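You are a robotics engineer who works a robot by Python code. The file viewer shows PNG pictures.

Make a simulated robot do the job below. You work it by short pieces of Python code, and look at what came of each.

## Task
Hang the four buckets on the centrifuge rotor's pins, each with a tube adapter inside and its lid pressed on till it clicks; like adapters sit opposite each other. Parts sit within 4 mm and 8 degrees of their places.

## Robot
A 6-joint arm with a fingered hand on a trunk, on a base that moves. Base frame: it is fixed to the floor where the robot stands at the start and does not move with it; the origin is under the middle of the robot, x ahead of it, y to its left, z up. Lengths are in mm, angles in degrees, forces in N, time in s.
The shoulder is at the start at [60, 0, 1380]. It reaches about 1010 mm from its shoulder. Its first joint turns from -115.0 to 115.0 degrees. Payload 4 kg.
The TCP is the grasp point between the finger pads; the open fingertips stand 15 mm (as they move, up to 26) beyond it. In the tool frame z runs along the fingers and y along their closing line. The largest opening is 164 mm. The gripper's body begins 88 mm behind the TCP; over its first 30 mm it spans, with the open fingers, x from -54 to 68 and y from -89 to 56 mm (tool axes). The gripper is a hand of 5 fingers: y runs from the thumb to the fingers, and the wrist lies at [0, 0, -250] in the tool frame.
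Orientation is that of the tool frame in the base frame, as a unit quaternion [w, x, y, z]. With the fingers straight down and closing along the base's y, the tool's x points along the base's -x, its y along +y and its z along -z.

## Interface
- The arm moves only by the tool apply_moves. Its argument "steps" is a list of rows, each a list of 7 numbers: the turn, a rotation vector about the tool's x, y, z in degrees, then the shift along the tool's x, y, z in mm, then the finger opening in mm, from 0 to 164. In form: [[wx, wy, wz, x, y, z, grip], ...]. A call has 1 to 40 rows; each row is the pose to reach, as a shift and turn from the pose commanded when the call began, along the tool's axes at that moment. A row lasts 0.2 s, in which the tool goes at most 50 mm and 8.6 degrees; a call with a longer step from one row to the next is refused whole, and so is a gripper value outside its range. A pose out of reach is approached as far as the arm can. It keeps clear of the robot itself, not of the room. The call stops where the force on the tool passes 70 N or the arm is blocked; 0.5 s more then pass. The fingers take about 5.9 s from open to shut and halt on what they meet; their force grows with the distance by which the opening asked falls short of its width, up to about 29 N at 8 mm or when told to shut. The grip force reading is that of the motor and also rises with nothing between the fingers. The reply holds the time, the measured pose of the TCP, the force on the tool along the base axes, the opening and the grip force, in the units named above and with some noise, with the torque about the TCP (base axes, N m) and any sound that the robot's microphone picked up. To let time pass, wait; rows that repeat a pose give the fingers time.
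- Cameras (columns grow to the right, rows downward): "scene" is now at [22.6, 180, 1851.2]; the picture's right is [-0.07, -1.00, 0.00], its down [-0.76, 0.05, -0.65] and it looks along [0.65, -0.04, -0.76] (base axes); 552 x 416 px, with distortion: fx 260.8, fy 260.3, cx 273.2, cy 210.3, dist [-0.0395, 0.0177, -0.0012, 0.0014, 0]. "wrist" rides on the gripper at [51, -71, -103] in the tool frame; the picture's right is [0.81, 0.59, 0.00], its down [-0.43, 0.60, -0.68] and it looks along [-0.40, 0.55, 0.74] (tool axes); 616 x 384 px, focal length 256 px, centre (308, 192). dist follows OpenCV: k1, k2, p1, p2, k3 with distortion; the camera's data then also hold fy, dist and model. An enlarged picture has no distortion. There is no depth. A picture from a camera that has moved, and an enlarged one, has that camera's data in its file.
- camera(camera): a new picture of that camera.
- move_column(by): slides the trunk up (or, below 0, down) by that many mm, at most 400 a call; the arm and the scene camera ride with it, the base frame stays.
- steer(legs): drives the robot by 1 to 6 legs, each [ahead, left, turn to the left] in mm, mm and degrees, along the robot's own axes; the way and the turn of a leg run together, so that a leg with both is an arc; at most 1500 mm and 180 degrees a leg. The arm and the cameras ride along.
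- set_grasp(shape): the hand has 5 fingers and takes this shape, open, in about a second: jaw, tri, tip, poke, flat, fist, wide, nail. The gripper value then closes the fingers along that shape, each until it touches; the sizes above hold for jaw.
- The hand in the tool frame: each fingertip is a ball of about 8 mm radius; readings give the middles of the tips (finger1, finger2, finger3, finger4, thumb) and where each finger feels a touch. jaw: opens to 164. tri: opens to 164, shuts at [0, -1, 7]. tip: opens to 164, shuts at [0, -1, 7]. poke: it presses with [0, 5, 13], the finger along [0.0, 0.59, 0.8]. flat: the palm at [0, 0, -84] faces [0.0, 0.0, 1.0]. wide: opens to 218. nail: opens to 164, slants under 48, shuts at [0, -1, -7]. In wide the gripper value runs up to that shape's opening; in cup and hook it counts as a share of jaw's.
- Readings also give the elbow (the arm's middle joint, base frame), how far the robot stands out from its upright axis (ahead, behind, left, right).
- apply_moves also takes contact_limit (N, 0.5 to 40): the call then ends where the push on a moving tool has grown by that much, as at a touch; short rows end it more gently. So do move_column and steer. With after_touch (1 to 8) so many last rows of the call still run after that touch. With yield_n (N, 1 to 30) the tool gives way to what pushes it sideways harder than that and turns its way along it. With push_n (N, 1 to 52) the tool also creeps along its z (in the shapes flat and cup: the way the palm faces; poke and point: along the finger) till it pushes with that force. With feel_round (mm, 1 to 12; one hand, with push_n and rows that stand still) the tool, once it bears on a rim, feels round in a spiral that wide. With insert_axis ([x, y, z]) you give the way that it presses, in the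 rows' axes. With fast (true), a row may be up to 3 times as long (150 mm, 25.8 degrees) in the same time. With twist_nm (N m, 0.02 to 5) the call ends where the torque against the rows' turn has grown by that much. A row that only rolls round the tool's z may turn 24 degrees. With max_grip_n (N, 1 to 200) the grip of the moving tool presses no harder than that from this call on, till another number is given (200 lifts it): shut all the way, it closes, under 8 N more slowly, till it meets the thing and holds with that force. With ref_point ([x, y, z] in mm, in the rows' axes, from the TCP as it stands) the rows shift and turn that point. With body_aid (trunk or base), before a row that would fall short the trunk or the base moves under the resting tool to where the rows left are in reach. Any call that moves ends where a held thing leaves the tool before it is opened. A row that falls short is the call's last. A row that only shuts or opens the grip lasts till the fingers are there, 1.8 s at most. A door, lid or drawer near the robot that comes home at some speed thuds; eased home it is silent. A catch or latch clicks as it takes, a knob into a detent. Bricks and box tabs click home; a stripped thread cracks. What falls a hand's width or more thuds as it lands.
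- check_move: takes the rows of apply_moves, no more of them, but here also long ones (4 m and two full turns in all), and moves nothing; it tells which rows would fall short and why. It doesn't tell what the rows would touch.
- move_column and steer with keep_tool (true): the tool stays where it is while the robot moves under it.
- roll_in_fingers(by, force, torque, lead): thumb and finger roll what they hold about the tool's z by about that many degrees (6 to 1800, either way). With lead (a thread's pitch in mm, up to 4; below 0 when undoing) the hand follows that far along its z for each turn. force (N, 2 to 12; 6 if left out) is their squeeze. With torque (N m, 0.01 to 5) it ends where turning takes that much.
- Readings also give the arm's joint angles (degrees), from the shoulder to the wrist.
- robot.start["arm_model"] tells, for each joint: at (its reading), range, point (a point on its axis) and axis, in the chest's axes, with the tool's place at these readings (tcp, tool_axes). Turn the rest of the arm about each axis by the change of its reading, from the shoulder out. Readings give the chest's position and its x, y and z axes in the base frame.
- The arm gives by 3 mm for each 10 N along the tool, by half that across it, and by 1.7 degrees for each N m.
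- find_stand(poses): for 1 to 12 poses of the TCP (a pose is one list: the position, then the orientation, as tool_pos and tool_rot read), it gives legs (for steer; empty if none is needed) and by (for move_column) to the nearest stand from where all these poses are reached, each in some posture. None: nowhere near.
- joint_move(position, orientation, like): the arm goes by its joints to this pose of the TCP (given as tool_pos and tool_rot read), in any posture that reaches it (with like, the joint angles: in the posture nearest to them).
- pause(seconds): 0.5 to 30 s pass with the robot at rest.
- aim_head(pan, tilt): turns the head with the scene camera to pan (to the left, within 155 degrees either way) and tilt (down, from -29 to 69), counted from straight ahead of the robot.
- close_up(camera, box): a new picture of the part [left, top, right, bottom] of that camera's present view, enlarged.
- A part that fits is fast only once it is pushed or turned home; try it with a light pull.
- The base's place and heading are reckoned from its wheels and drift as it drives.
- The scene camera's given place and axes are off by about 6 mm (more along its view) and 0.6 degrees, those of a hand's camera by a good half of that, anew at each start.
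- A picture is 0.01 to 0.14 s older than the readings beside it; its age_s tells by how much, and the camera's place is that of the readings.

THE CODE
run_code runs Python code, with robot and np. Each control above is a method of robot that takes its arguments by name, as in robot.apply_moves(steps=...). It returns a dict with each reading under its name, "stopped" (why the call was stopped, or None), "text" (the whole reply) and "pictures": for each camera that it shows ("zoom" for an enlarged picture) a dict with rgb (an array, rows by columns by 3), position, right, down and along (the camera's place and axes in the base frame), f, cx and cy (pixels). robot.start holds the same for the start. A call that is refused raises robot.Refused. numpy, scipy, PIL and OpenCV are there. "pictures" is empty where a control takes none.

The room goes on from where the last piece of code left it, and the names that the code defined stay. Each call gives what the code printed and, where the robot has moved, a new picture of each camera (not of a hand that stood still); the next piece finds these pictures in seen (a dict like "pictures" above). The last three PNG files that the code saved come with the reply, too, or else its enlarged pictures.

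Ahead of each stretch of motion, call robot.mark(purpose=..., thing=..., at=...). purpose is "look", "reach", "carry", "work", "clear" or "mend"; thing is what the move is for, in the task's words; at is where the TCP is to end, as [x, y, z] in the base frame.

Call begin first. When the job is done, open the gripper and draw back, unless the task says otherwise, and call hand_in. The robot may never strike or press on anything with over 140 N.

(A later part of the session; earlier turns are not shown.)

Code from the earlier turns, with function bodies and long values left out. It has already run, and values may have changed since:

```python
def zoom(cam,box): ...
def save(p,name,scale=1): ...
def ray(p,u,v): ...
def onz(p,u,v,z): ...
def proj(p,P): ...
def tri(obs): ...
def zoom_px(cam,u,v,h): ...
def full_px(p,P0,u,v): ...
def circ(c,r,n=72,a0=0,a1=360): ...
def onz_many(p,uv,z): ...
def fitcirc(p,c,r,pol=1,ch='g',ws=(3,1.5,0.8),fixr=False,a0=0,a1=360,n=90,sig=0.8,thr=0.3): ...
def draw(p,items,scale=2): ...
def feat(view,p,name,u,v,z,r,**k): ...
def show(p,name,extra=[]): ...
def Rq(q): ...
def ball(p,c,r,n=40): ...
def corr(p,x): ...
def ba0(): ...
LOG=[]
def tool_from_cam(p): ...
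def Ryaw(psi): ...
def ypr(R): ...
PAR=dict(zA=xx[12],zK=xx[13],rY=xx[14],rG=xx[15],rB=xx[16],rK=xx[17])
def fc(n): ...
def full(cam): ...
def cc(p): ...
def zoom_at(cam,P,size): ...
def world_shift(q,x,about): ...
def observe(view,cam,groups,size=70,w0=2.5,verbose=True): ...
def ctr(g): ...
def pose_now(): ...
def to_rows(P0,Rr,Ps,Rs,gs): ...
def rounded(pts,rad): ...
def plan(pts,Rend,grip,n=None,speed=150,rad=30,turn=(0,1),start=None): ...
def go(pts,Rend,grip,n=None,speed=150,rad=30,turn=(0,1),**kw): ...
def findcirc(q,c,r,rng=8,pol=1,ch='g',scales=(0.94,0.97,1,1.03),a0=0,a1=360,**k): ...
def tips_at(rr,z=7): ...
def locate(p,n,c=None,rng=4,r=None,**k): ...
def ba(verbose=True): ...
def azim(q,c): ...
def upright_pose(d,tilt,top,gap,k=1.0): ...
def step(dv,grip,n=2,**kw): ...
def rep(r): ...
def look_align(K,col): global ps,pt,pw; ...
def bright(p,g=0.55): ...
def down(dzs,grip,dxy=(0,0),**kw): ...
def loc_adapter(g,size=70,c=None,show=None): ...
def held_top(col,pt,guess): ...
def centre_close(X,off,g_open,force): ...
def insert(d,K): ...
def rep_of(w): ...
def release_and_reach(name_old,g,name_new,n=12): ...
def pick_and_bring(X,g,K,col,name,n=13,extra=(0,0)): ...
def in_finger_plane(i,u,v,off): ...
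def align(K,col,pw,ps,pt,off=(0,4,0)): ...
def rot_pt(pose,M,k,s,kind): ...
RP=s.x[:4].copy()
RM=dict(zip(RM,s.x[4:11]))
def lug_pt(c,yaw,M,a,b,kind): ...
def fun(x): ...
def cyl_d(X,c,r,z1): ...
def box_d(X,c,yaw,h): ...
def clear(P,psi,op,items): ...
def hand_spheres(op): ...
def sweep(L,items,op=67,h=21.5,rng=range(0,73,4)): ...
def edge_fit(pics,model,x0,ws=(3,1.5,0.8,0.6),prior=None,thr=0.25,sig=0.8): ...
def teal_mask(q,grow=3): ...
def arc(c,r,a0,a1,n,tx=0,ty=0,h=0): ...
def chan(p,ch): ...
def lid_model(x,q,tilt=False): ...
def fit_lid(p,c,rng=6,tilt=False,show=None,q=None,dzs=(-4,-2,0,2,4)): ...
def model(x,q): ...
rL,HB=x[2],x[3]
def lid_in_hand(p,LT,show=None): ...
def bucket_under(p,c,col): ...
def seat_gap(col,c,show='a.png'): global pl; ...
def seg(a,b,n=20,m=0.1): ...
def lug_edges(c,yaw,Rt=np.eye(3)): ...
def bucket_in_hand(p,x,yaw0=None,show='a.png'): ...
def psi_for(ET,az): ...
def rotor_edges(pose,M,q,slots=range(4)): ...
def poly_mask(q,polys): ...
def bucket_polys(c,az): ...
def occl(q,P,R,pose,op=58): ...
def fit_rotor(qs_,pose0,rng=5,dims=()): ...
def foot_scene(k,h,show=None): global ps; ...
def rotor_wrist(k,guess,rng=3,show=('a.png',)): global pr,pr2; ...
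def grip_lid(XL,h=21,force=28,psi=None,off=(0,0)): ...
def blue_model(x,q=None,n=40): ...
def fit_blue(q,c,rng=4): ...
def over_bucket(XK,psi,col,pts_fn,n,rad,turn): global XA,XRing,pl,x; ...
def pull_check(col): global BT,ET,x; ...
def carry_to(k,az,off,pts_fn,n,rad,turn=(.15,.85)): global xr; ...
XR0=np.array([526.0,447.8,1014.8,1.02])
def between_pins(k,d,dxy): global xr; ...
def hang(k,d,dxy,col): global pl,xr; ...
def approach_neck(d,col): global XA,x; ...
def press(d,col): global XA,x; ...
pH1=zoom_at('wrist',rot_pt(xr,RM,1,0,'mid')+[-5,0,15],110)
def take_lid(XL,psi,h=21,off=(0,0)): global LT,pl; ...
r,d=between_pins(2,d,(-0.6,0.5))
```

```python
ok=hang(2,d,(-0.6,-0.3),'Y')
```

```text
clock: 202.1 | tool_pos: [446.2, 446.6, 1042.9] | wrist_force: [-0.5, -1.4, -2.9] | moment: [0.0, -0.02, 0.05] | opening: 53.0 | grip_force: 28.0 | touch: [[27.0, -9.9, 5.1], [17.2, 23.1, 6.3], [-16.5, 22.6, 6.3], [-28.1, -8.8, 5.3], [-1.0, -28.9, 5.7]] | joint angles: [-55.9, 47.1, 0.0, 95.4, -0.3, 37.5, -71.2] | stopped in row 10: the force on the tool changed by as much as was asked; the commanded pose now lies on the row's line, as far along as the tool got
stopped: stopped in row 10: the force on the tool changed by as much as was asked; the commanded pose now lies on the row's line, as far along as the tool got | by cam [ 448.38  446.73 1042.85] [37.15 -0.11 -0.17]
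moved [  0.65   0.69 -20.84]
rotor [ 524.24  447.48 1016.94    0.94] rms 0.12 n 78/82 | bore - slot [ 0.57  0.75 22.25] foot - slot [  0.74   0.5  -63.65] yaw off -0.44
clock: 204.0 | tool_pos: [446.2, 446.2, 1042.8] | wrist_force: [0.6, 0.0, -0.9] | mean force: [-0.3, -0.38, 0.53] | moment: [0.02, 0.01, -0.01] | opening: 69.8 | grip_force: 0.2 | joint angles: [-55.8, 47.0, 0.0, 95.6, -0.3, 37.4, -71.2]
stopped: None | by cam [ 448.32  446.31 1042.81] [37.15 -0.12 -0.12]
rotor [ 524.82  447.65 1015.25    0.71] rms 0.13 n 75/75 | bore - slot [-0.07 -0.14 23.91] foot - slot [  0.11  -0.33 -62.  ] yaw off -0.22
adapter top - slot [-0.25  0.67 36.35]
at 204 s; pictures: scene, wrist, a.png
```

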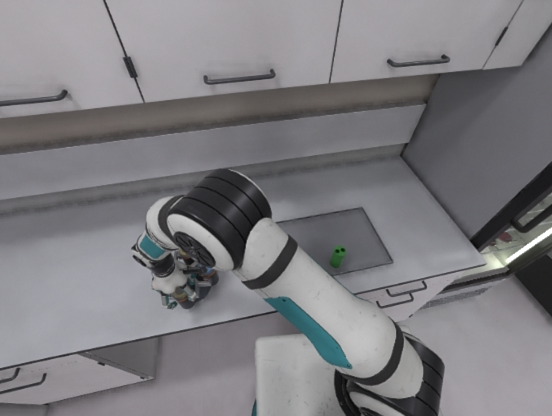

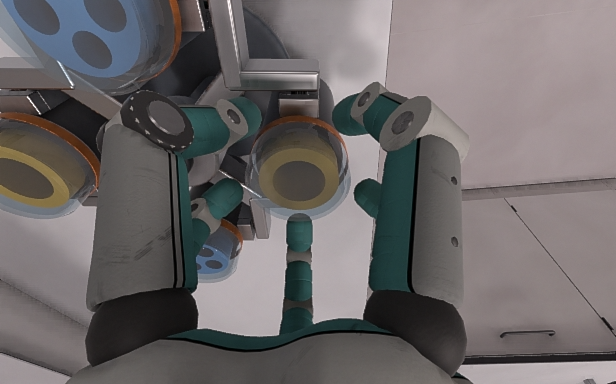

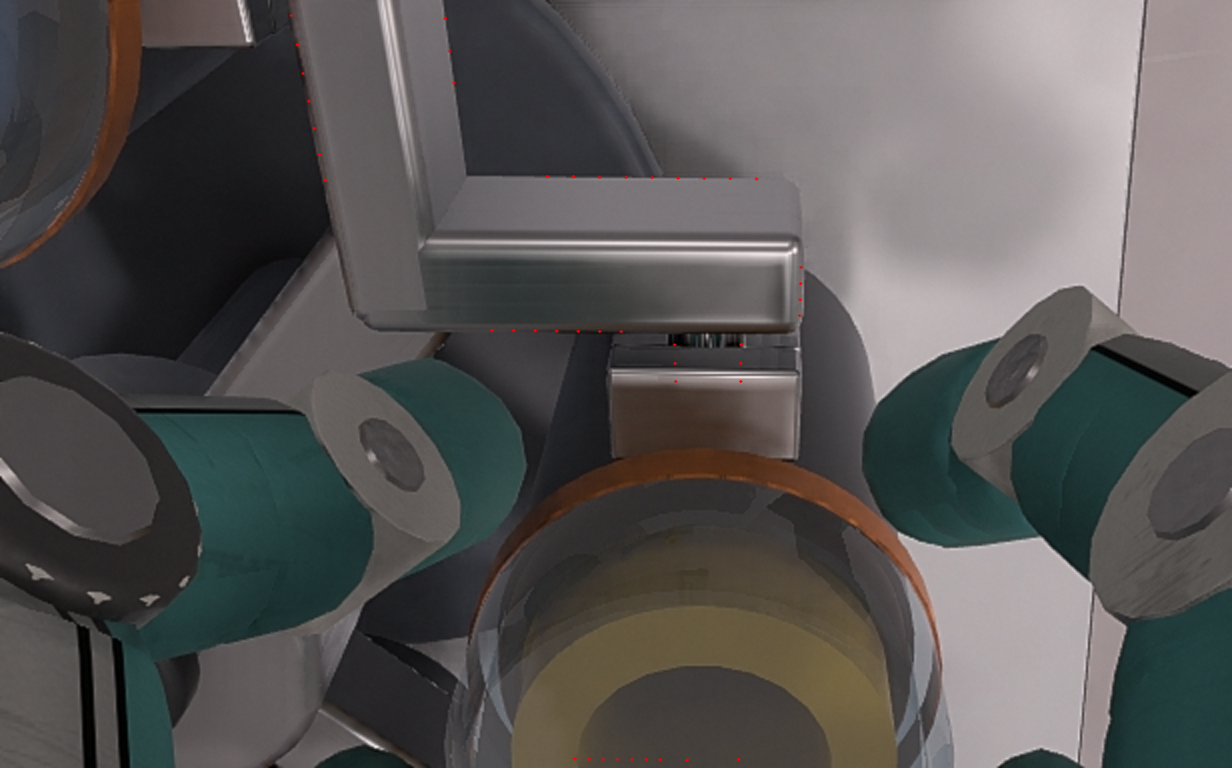

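```python
P,R=pose_now(); tgt=np.array([520,230,1190.])
robot.mark(purpose='clear',thing='bucket',at=tgt.tolist())
r=go([P+[0,0,110],tgt],Ryaw(37),lambda u: 70 if u<0.16 else 120,n=14,rad=60)
sw=np.array(RP[:3]); ps=zoom_at('scene',sw+[0,0,5],235); pw=zoom_at('wrist',XR0[:3]-[0,0,15],230)
save(ps,'a.png',2); save(pw,'b.png',2)
q=cc(ps)
for k,col in enumerate('YBYB'):
    sl=rot_pt(RP,RM,k,0,'mid'); c=sl+[0,0,36.1]
    if col=='Y': X=findcirc(q,c,PAR['rY'],rng=4,scales=(1,))['c']
    else:
        X,_,_=fit_blue(q,c); X=onz(q,*proj(q,X)[0],c[2])
    a=azim(q,c); b=findcirc(q,c-[0,0,19.6],rL,rng=3,scales=(1,),pol=-1,ch='or',a0=a-70,a1=a+70,fixr=True)
    print(k,col,'adapter top off',(X-c)[:2],'lid ring off',(b['c']-c)[:2],'%.2f'%b['rms'])
pg=zoom_at('scene',ctr('G'),100); q=cc(pg)
for n in ('Ga','Gb'): print(n,findcirc(q,fc(n),PAR['rG'],rng=4,scales=(1,))['c']-fc(n))
```

```text
clock: 207.3 | tool_pos: [519.6, 229.9, 1190.1] | wrist_force: [0.2, 0.7, -0.5] | moment: [-0.01, 0.0, 0.01] | opening: 119.8 | grip_force: 0.0 | joint angles: [-32.6, 18.8, 0.0, 116.8, 0.1, 44.3, -94.8]
stopped: None | by cam [ 520.74  229.64 1188.6 ] [37.28 -0.08  0.  ]
rows 14 miss [ 0.74 -0.36 -1.4 ]
0 Y adapter top off [-1.95  0.61] lid ring off [-2.21 -0.1 ] 0.08
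1 B adapter top off [-0.35 -0.41] lid ring off [-1.2  -0.91] 0.06
2 Y adapter top off [-0.41  1.16] lid ring off [-0.53  0.52] 0.06
3 B adapter top off [0.59 0.97] lid ring off [-0.25  0.54] 0.07
Ga [ 0.02 -0.06  0.  ]
Gb [-0.01 -0.04  0.  ]
at 208 s; pictures: scene, wrist, a.png, b.png
```

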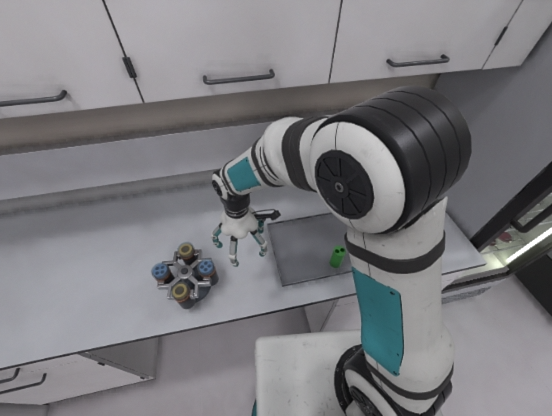

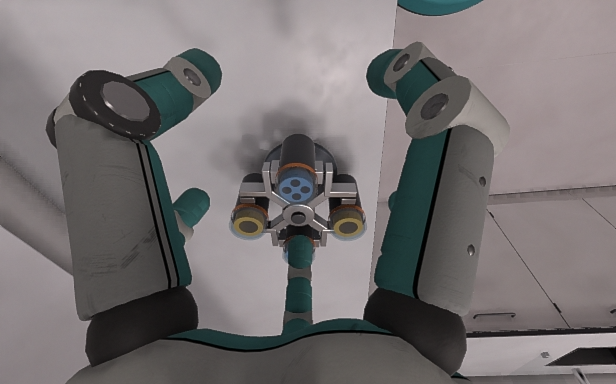

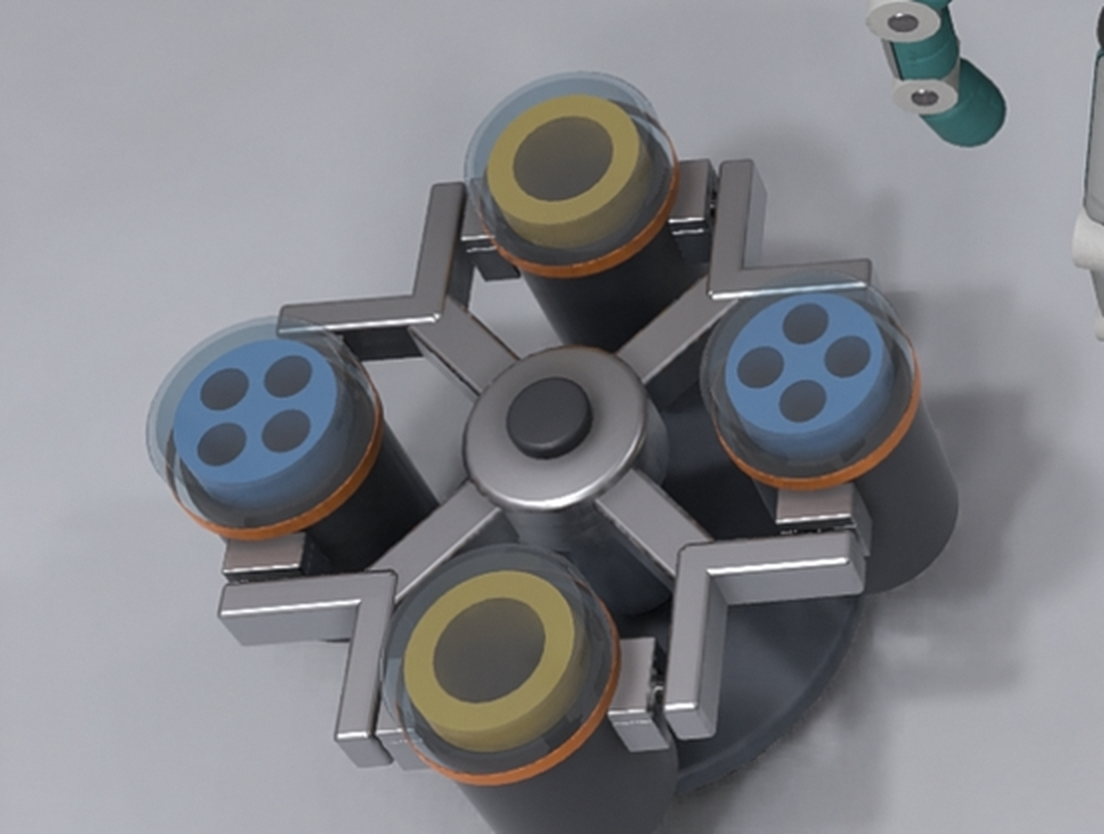

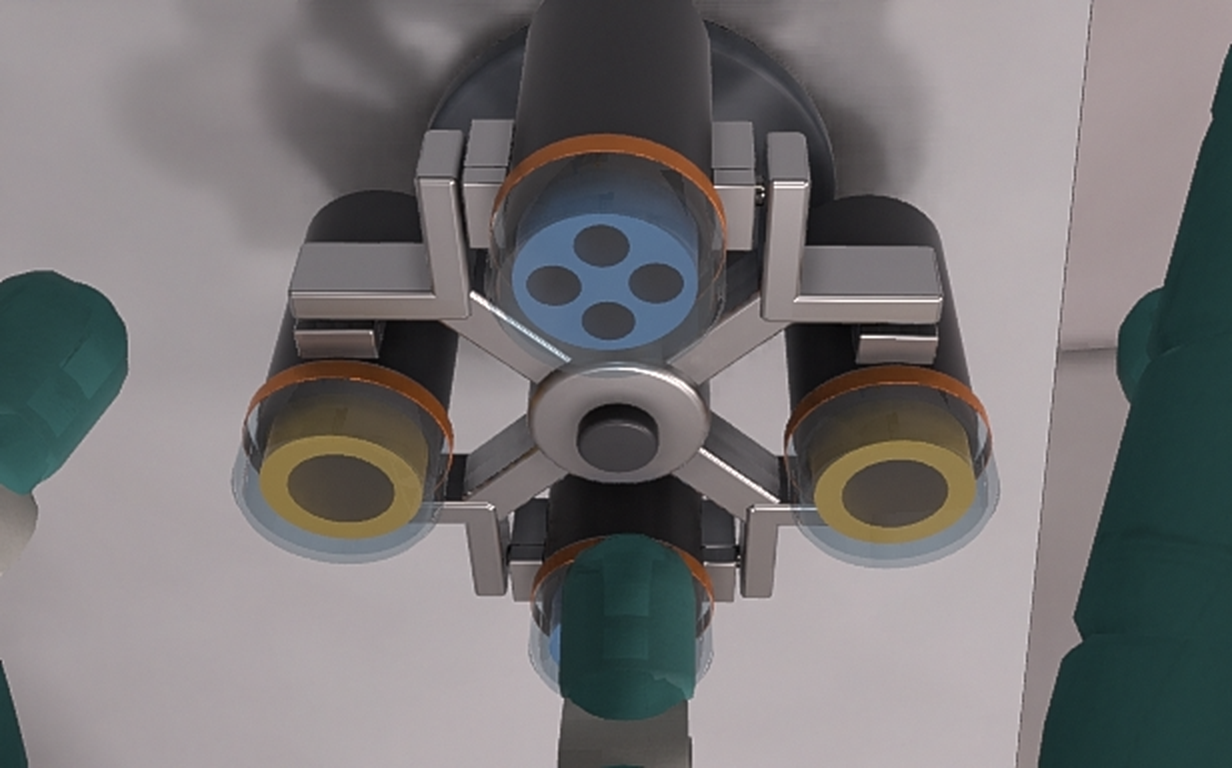

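```python
def plumb(p,c,col):
    q=cc(p)
    if col=='Y': X=findcirc(q,c,PAR['rY'],rng=7,scales=(1,))['c']
    else: X,_,_=fit_blue(q,c,rng=7); X=onz(q,*proj(q,X)[0],c[2])
    a=azim(q,X); f=findcirc(q,X-[0,0,99.6],26.5,rng=6,scales=(1,),a0=a-65,a1=a+65,fixr=True)
    dd=(f['c']-X)[:2]; return 'tilt %.1f deg (rms %.2f n %d)'%(np.degrees(np.linalg.norm(dd)/99.6),f['rms'],f['n'])
for k,col in [(0,'Y'),(2,'Y'),(3,'B')]:
    c=rot_pt(XR0,RM,k,0,'mid'); print(k,plumb(zoom_at('wrist',c-[0,0,10],150),c+[0,0,36.5],col))
print(1,plumb(pH1,rot_pt(XR0,RM,1,0,'mid')+[0,-3,36.2],'B')); save(pH1,'a.png')
print([l.get('heard') for l in LOG if l.get('heard')])
```

```text
0 tilt 1.1 deg (rms 0.07 n 54)
2 tilt 0.2 deg (rms 0.06 n 54)
3 tilt 0.7 deg (rms 0.08 n 83)
1 tilt 1.8 deg (rms 0.28 n 33)
['snap', 'snap', 'snap', 'snap']
at 208 s; pictures: a.png
```

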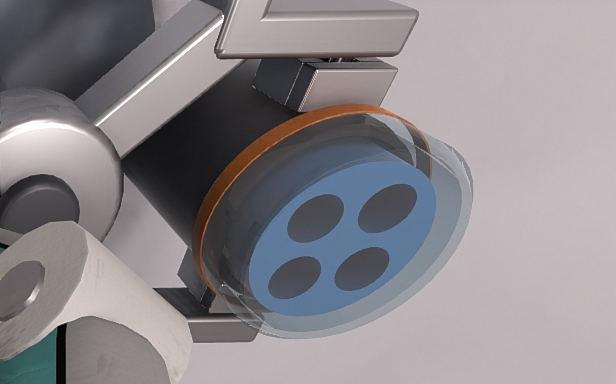

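Request:
hand_in()

```text
Handed in.
```

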